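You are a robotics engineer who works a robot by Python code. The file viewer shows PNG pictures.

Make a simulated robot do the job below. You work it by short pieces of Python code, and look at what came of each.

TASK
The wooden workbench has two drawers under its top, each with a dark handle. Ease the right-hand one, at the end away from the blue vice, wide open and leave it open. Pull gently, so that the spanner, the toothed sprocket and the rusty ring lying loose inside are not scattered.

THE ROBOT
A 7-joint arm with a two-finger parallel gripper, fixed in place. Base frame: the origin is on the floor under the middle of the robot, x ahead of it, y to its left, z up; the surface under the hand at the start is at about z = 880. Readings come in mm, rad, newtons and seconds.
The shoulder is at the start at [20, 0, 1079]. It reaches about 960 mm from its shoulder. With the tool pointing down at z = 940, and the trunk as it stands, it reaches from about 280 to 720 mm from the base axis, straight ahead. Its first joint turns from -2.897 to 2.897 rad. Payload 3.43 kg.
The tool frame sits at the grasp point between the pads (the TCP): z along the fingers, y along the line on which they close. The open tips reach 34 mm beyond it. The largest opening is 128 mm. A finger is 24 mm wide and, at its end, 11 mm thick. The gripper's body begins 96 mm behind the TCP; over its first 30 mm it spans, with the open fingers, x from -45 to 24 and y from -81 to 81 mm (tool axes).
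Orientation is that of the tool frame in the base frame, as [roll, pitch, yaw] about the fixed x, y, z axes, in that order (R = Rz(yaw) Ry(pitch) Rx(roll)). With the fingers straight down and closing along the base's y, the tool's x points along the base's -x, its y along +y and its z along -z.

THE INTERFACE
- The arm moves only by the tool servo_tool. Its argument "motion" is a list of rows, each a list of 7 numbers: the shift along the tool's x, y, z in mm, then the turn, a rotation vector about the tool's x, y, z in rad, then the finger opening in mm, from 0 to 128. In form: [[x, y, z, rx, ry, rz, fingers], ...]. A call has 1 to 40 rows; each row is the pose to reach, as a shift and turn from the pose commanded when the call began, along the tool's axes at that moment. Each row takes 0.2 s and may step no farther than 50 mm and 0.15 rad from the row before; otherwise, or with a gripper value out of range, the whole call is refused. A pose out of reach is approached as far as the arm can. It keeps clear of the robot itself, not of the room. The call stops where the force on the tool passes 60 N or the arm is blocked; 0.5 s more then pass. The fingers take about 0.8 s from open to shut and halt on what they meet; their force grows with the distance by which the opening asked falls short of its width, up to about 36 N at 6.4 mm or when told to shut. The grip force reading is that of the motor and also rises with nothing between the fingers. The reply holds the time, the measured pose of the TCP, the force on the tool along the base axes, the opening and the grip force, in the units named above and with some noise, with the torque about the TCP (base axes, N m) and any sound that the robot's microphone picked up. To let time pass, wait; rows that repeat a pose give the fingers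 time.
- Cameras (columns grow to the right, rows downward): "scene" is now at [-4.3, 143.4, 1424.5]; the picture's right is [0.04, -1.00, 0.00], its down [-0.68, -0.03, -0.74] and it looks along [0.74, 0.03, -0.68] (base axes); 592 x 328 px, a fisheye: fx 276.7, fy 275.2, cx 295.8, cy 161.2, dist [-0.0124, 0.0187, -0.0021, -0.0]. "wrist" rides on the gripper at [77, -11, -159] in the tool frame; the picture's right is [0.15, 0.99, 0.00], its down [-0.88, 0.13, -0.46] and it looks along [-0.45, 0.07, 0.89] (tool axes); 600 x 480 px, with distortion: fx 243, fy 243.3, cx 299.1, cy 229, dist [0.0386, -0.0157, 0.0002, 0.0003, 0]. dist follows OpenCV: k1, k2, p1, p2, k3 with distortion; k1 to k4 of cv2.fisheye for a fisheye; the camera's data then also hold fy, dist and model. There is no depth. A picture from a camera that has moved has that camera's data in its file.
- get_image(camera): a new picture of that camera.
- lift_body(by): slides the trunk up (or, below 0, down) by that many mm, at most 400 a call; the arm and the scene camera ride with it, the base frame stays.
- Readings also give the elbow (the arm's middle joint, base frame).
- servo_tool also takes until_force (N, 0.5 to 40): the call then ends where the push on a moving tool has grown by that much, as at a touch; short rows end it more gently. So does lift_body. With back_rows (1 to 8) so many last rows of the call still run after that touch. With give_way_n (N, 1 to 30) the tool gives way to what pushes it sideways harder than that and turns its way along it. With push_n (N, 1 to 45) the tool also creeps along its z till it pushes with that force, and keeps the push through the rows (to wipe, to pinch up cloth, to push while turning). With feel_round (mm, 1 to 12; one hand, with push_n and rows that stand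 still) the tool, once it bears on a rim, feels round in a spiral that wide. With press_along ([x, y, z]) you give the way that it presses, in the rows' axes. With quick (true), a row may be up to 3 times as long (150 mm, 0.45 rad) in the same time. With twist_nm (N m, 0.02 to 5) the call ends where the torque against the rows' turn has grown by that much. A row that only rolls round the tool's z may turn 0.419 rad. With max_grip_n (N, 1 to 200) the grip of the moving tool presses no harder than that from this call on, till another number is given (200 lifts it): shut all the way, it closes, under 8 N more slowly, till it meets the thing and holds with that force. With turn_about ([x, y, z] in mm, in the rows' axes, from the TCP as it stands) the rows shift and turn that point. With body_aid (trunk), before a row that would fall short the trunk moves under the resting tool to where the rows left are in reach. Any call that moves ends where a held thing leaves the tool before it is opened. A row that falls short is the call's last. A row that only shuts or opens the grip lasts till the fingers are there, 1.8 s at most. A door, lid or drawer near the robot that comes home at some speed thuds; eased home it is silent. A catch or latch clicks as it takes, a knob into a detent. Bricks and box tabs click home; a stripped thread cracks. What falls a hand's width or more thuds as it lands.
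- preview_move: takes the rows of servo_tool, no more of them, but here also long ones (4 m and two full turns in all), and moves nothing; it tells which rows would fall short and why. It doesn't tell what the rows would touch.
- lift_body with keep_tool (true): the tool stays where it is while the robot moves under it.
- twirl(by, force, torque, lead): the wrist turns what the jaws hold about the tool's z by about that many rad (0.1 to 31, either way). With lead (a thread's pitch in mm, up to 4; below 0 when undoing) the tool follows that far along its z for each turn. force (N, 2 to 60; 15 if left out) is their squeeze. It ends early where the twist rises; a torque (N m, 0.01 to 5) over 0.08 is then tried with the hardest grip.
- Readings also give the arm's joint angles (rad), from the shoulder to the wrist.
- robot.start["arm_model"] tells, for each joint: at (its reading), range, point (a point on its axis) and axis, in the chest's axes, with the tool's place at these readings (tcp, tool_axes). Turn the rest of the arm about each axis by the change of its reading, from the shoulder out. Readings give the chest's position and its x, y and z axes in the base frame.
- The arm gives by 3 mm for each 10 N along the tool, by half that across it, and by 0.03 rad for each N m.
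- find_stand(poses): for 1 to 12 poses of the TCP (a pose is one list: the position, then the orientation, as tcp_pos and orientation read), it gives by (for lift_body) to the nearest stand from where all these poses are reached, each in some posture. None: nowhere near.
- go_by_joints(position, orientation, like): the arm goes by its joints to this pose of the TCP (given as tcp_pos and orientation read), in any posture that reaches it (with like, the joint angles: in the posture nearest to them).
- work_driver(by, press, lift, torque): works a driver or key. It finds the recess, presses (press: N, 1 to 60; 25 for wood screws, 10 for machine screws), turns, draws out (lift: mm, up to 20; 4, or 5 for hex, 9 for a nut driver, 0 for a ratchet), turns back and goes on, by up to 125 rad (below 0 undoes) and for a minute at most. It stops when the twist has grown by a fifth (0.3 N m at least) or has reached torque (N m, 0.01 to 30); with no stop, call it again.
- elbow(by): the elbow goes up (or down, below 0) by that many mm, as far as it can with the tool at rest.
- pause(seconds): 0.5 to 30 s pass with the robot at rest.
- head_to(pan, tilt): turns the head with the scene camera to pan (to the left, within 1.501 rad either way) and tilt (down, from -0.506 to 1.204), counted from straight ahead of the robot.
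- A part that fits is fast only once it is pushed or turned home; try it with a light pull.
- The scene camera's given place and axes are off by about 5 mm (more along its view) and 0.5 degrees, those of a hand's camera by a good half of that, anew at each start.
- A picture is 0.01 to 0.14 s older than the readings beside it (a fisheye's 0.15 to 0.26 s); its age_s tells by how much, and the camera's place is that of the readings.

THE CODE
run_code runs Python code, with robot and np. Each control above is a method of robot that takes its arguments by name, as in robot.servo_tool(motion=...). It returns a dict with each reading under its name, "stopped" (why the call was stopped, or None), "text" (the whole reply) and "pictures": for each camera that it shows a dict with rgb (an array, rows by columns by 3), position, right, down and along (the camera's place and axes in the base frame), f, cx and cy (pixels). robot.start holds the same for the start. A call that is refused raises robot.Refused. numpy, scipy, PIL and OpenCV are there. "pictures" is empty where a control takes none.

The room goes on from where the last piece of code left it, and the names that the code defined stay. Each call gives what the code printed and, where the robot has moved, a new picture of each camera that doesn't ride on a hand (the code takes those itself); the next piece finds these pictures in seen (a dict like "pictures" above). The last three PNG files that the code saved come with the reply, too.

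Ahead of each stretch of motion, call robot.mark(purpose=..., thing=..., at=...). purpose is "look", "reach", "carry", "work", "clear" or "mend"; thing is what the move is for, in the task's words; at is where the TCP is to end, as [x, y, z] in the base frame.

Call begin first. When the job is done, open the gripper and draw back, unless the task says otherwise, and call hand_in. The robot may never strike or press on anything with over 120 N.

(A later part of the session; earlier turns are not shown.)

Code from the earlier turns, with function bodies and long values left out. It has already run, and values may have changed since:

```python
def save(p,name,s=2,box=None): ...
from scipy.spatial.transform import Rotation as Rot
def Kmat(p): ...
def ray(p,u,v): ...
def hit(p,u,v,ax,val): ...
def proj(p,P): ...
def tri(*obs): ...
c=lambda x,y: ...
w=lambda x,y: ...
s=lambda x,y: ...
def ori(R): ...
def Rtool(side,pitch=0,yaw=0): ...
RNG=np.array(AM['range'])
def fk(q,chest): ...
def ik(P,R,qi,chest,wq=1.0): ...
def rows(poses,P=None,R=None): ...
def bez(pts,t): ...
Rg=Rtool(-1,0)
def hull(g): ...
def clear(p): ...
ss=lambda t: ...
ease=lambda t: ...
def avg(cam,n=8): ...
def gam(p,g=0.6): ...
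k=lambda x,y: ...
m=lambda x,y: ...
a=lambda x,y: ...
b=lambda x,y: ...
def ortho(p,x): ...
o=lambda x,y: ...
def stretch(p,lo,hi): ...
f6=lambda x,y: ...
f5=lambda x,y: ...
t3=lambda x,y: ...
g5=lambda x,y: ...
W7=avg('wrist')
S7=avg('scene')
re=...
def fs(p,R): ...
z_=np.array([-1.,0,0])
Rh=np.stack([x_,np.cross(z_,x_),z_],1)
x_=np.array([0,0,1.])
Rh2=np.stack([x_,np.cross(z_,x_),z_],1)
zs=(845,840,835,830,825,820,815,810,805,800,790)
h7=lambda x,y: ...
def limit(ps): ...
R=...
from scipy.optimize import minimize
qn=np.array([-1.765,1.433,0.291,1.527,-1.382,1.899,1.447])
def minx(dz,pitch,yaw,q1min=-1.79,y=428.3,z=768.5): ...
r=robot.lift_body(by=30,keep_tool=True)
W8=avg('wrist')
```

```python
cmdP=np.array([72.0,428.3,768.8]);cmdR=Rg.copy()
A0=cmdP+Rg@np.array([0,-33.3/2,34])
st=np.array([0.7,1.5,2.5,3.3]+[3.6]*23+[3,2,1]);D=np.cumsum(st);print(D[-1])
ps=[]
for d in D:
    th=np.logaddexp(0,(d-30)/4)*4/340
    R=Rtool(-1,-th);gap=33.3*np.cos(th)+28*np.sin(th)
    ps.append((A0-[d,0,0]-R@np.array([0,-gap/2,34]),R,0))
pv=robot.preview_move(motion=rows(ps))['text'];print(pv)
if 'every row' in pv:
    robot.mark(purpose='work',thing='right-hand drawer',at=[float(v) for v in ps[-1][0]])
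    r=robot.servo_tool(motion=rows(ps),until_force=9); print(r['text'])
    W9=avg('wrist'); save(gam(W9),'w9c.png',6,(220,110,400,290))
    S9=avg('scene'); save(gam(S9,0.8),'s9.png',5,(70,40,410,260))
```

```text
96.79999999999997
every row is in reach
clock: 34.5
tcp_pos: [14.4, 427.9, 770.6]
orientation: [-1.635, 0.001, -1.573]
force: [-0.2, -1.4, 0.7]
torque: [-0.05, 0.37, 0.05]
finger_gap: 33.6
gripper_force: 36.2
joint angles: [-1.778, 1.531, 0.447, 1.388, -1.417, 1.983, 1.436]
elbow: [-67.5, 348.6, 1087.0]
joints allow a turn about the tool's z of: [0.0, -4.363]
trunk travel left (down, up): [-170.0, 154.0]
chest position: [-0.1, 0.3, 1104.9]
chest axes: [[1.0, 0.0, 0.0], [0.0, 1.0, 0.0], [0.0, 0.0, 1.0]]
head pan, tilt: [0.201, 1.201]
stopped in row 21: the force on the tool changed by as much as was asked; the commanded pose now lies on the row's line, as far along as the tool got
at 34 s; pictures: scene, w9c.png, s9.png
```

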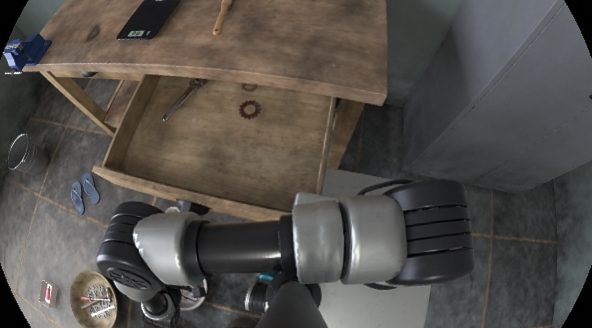

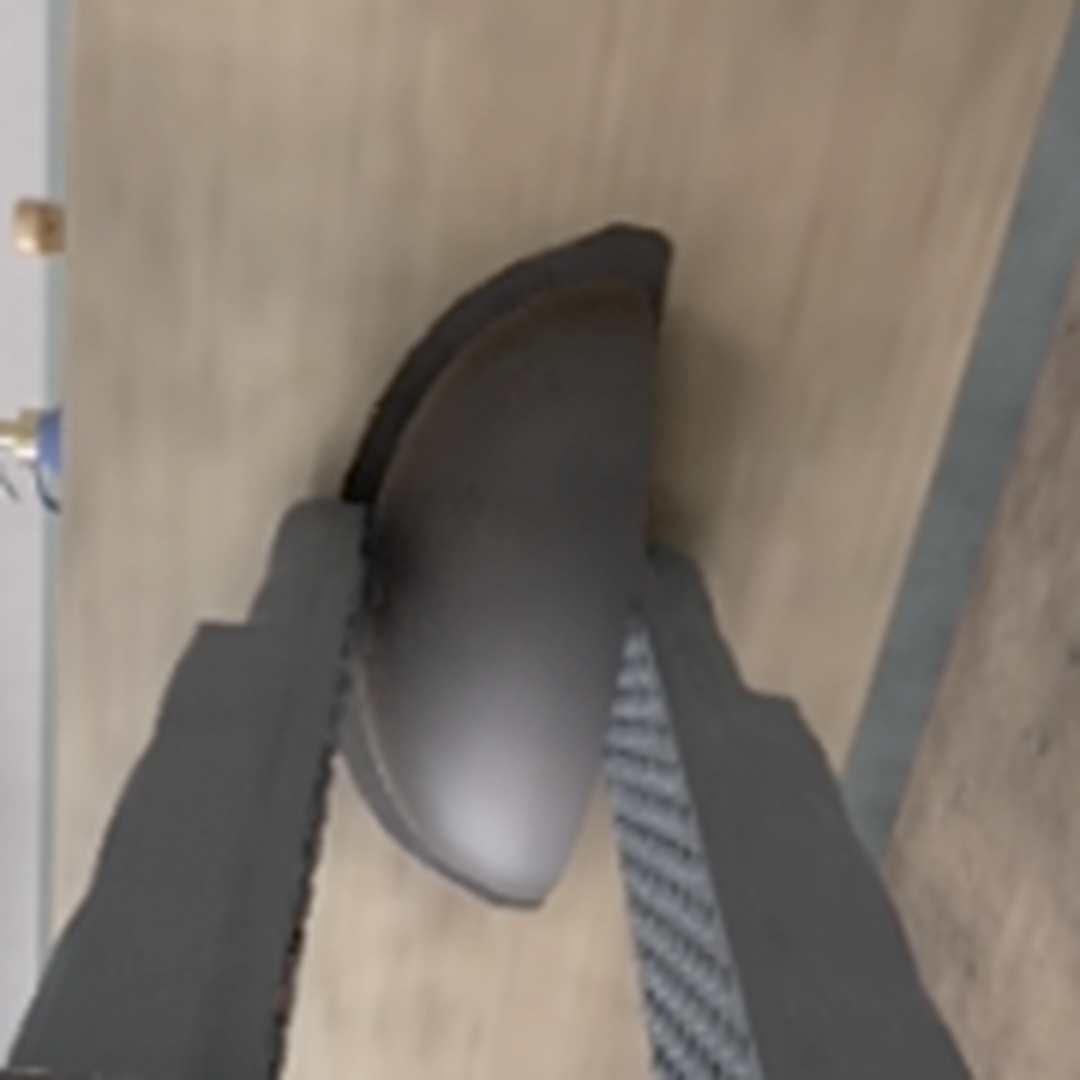

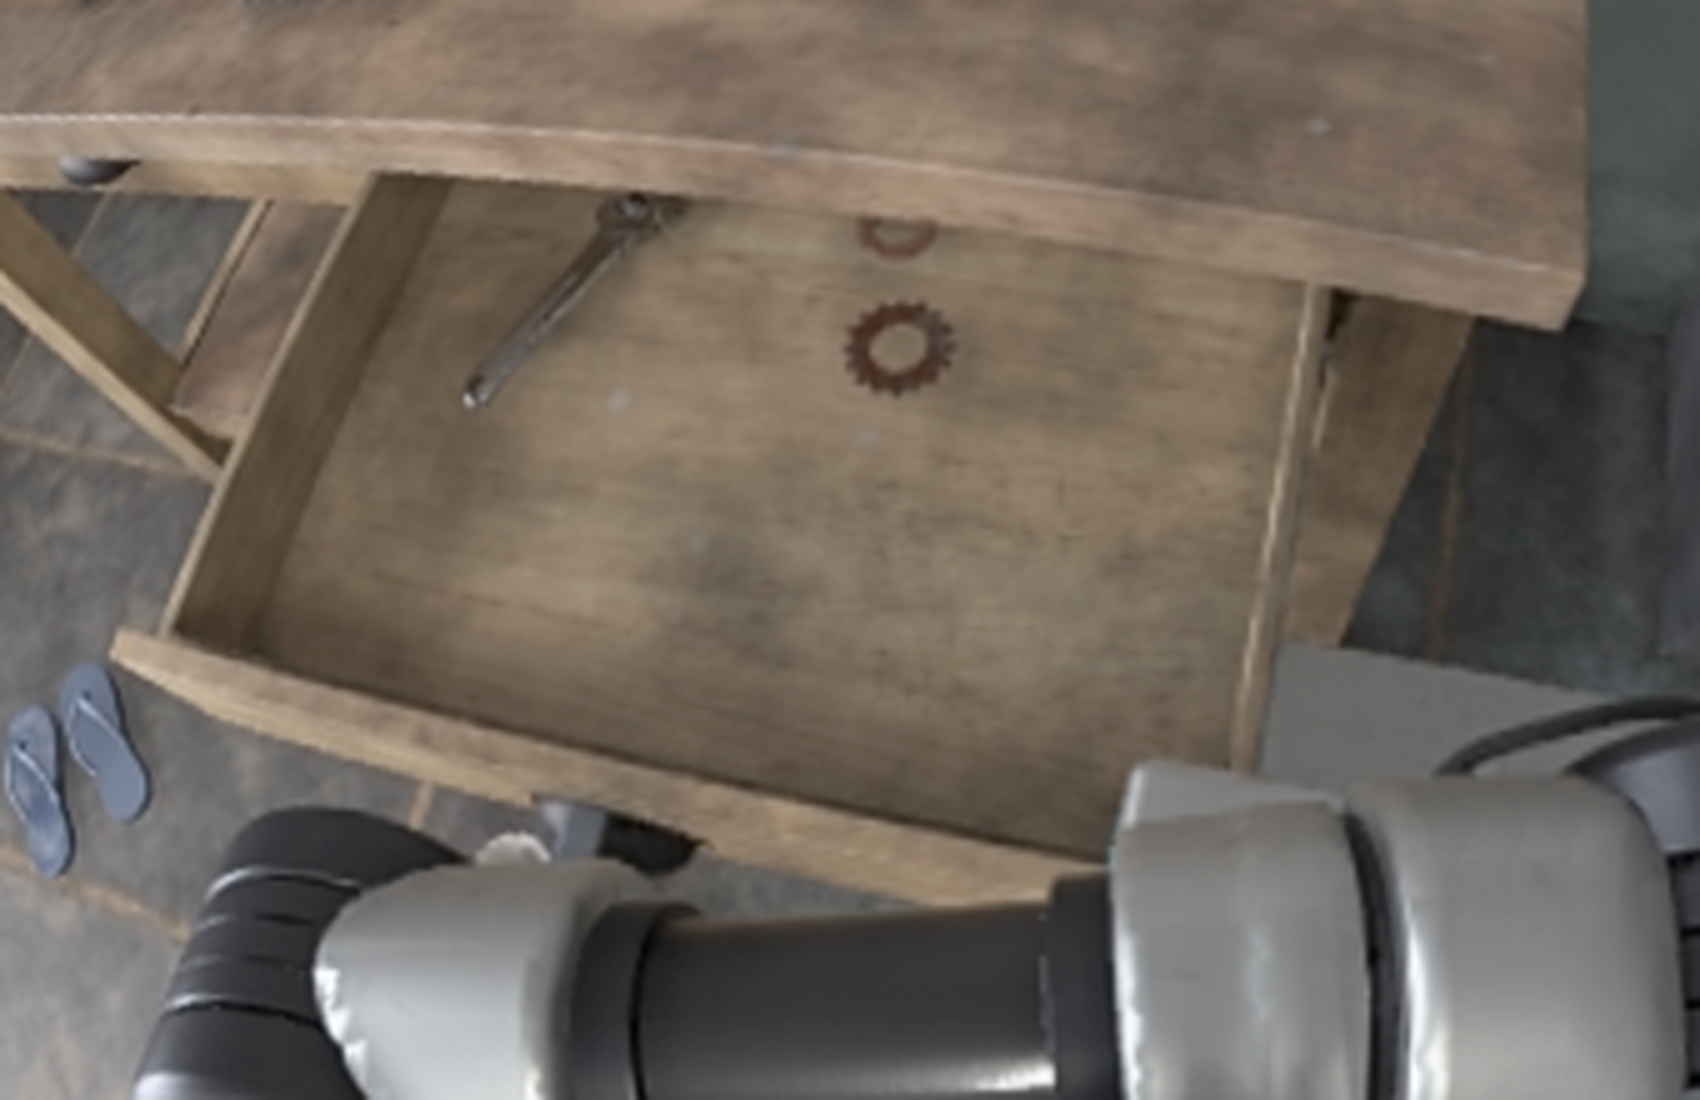

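```python
h9=lambda x,y:(x/5+70-.5,y/5+40-.5)
print('sprocket',hit(S9,*h9(899,347),2,727),'spanner',hit(S9,*h9(472,400),2,727))
th0=0.082
R=Rtool(-1,-th0);P=np.array([14.4,428.2,770.5])
R2=Rtool(-1,-th0-0.008);A=P+R@np.array([0,-17,34])
ps=[(A-[4.2*f,0,0]-Rtool(-1,-th0-0.008*f)@np.array([0,-17,34]),Rtool(-1,-th0-0.008*f),0) for f in (0.35,0.75,1)]
print(robot.preview_move(motion=rows(ps,P,R))['text'])
robot.mark(purpose='work',thing='right-hand drawer',at=[14,428,770])
r=robot.servo_tool(motion=rows(ps,P,R)); print(r['text'])
```

```text
sprocket [364.043 372.89  727.   ] spanner [283.548 637.59  727.   ]
every row is in reach
clock: 35.5
tcp_pos: [14.4, 427.9, 770.6]
orientation: [-1.635, 0.001, -1.573]
force: [8.3, 0.2, -1.3]
torque: [-0.02, 0.03, 0.02]
finger_gap: 33.6
gripper_force: 35.5
joint angles: [-1.761, 1.541, 0.473, 1.388, -1.442, 2.004, 1.44]
elbow: [-62.9, 354.4, 1081.0]
joints allow a turn about the tool's z of: [0.524, -4.363]
trunk travel left (down, up): [-170.0, 154.0]
chest position: [0.2, 0.4, 1105.1]
chest axes: [[1.0, 0.0, -0.0004], [0.0, 1.0, -0.0001], [0.0004, 0.0001, 1.0]]
head pan, tilt: [0.201, 1.201]
at 35 s; pictures: scene
```

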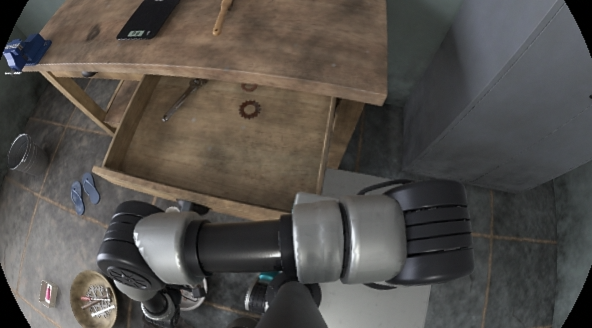

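```python
P,R=ps[-1][0],ps[-1][1];T=P+34*R[:,2]
out=[(P,R,62)]
for f in ease(np.linspace(0,1,9)[1:]):
    Rr=Rtool(-1,-0.09-0.36*f); out.append((T+np.array([-105*f,0,20*f*f])-34*Rr[:,2],Rr,62+18*f))
pv=robot.preview_move(motion=rows(out,P,R))['text'];print(pv,out[-1][0])
if 'every row' in pv:
    robot.mark(purpose='clear',thing='dark handle of the right-hand drawer',at=[float(v) for v in out[-1][0]])
    r=robot.servo_tool(motion=rows(out,P,R)); print(r['text'])
    W10=avg('wrist'); save(gam(W10),'w10.png',2)
    S10=avg('scene'); save(gam(S10,0.8),'s10.png',5,(70,40,410,260))
```

```text
every row is in reach [-91.665 428.2   802.516]
clock: 38.4
tcp_pos: [-92.3, 427.6, 799.3]
orientation: [-1.994, 0.001, -1.567]
force: [0.2, -0.2, 0.2]
torque: [-0.01, 0.0, -0.02]
finger_gap: 80.6
gripper_force: 0.1
joint angles: [-1.77, 1.401, 0.723, 1.431, -1.36, 1.922, 1.433]
elbow: [-73.3, 346.4, 1140.5]
joints allow a turn about the tool's z of: [0.175, -4.363]
trunk travel left (down, up): [-170.0, 155.0]
chest position: [0.1, 0.3, 1106.4]
chest axes: [[1.0, 0.0, 0.0], [0.0, 1.0, 0.0], [0.0, 0.0, 1.0]]
head pan, tilt: [0.201, 1.201]
at 38 s; pictures: scene, w10.png, s10.png
```

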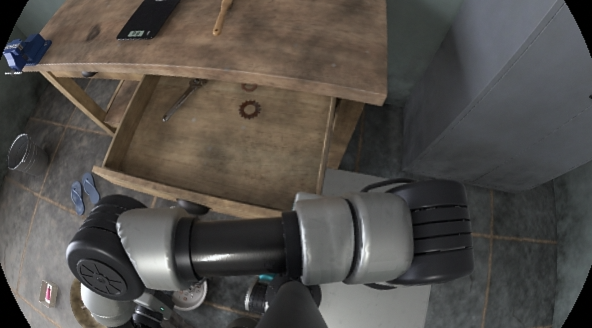

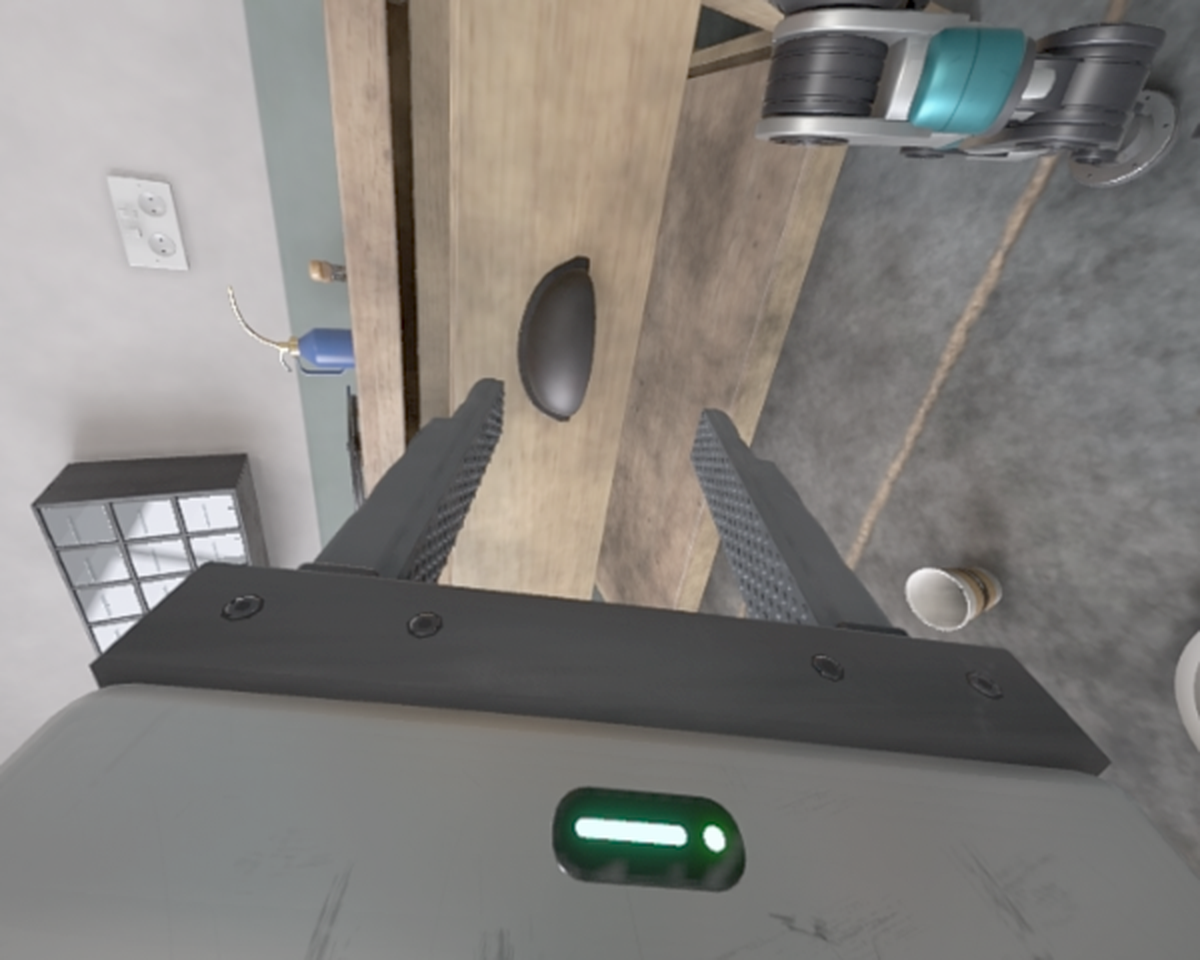

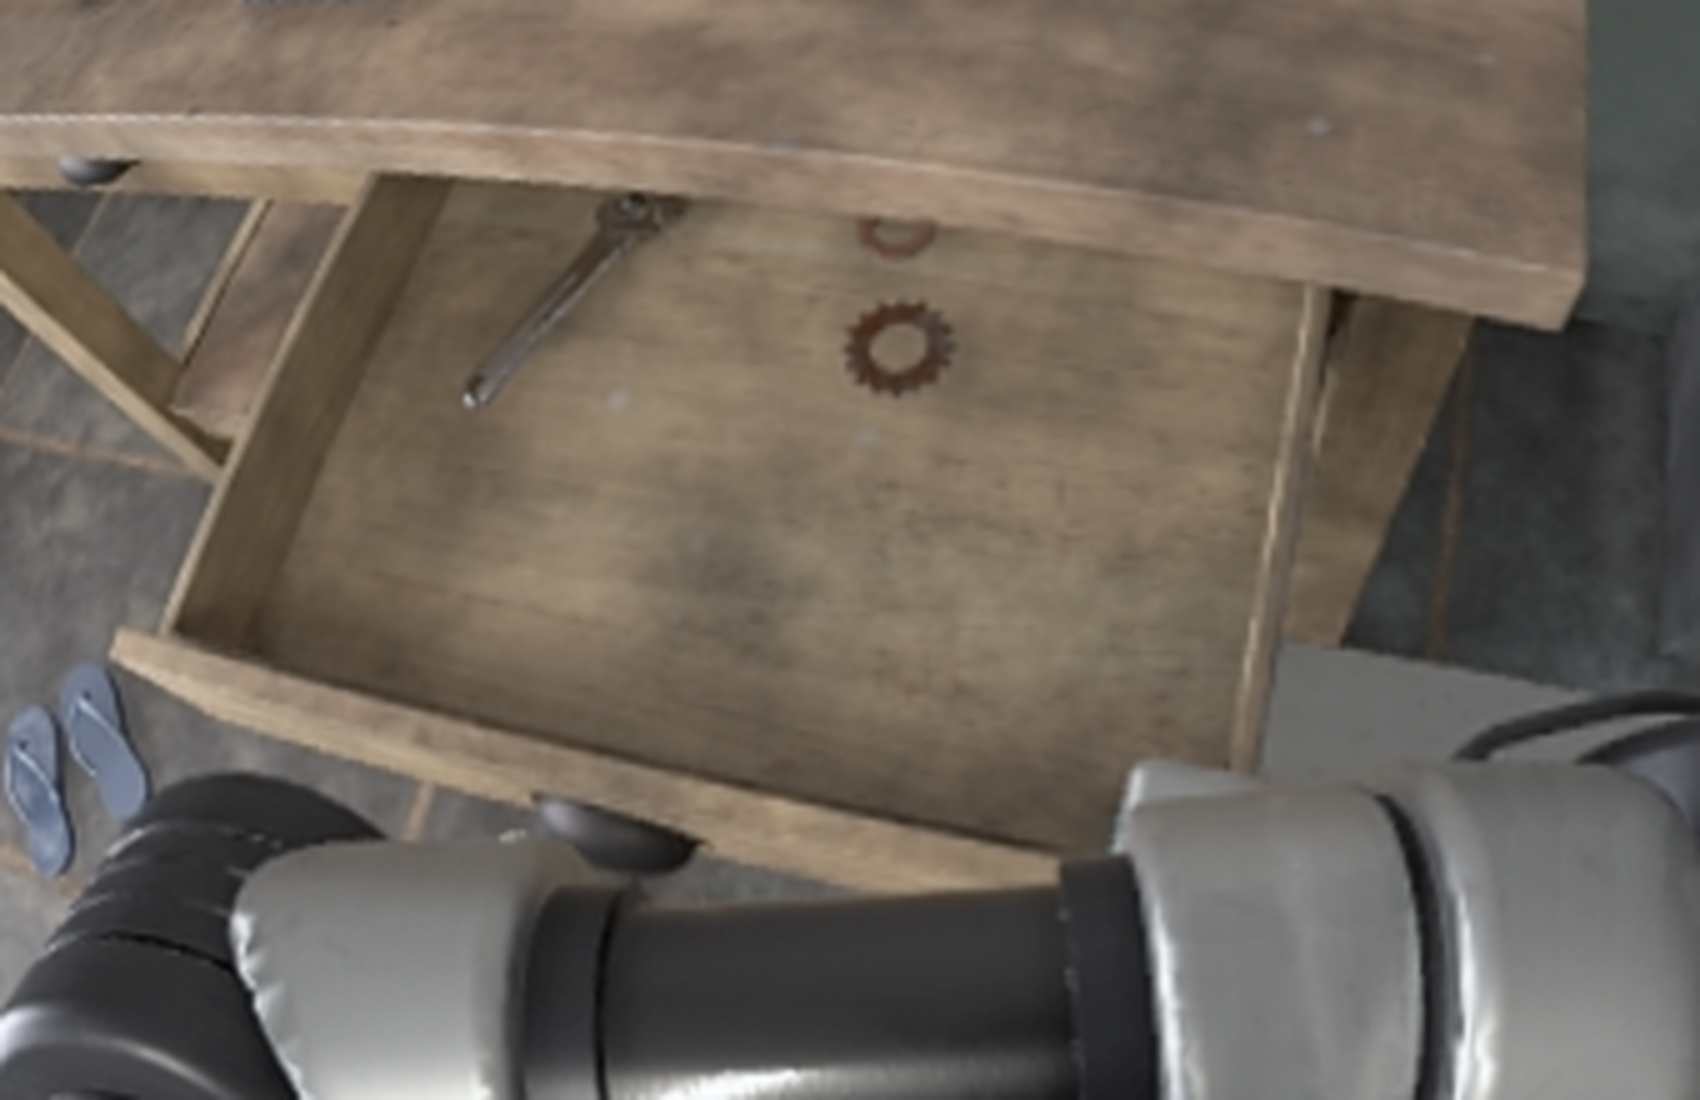

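Request:
hand_in()

```text
Handed in.
```

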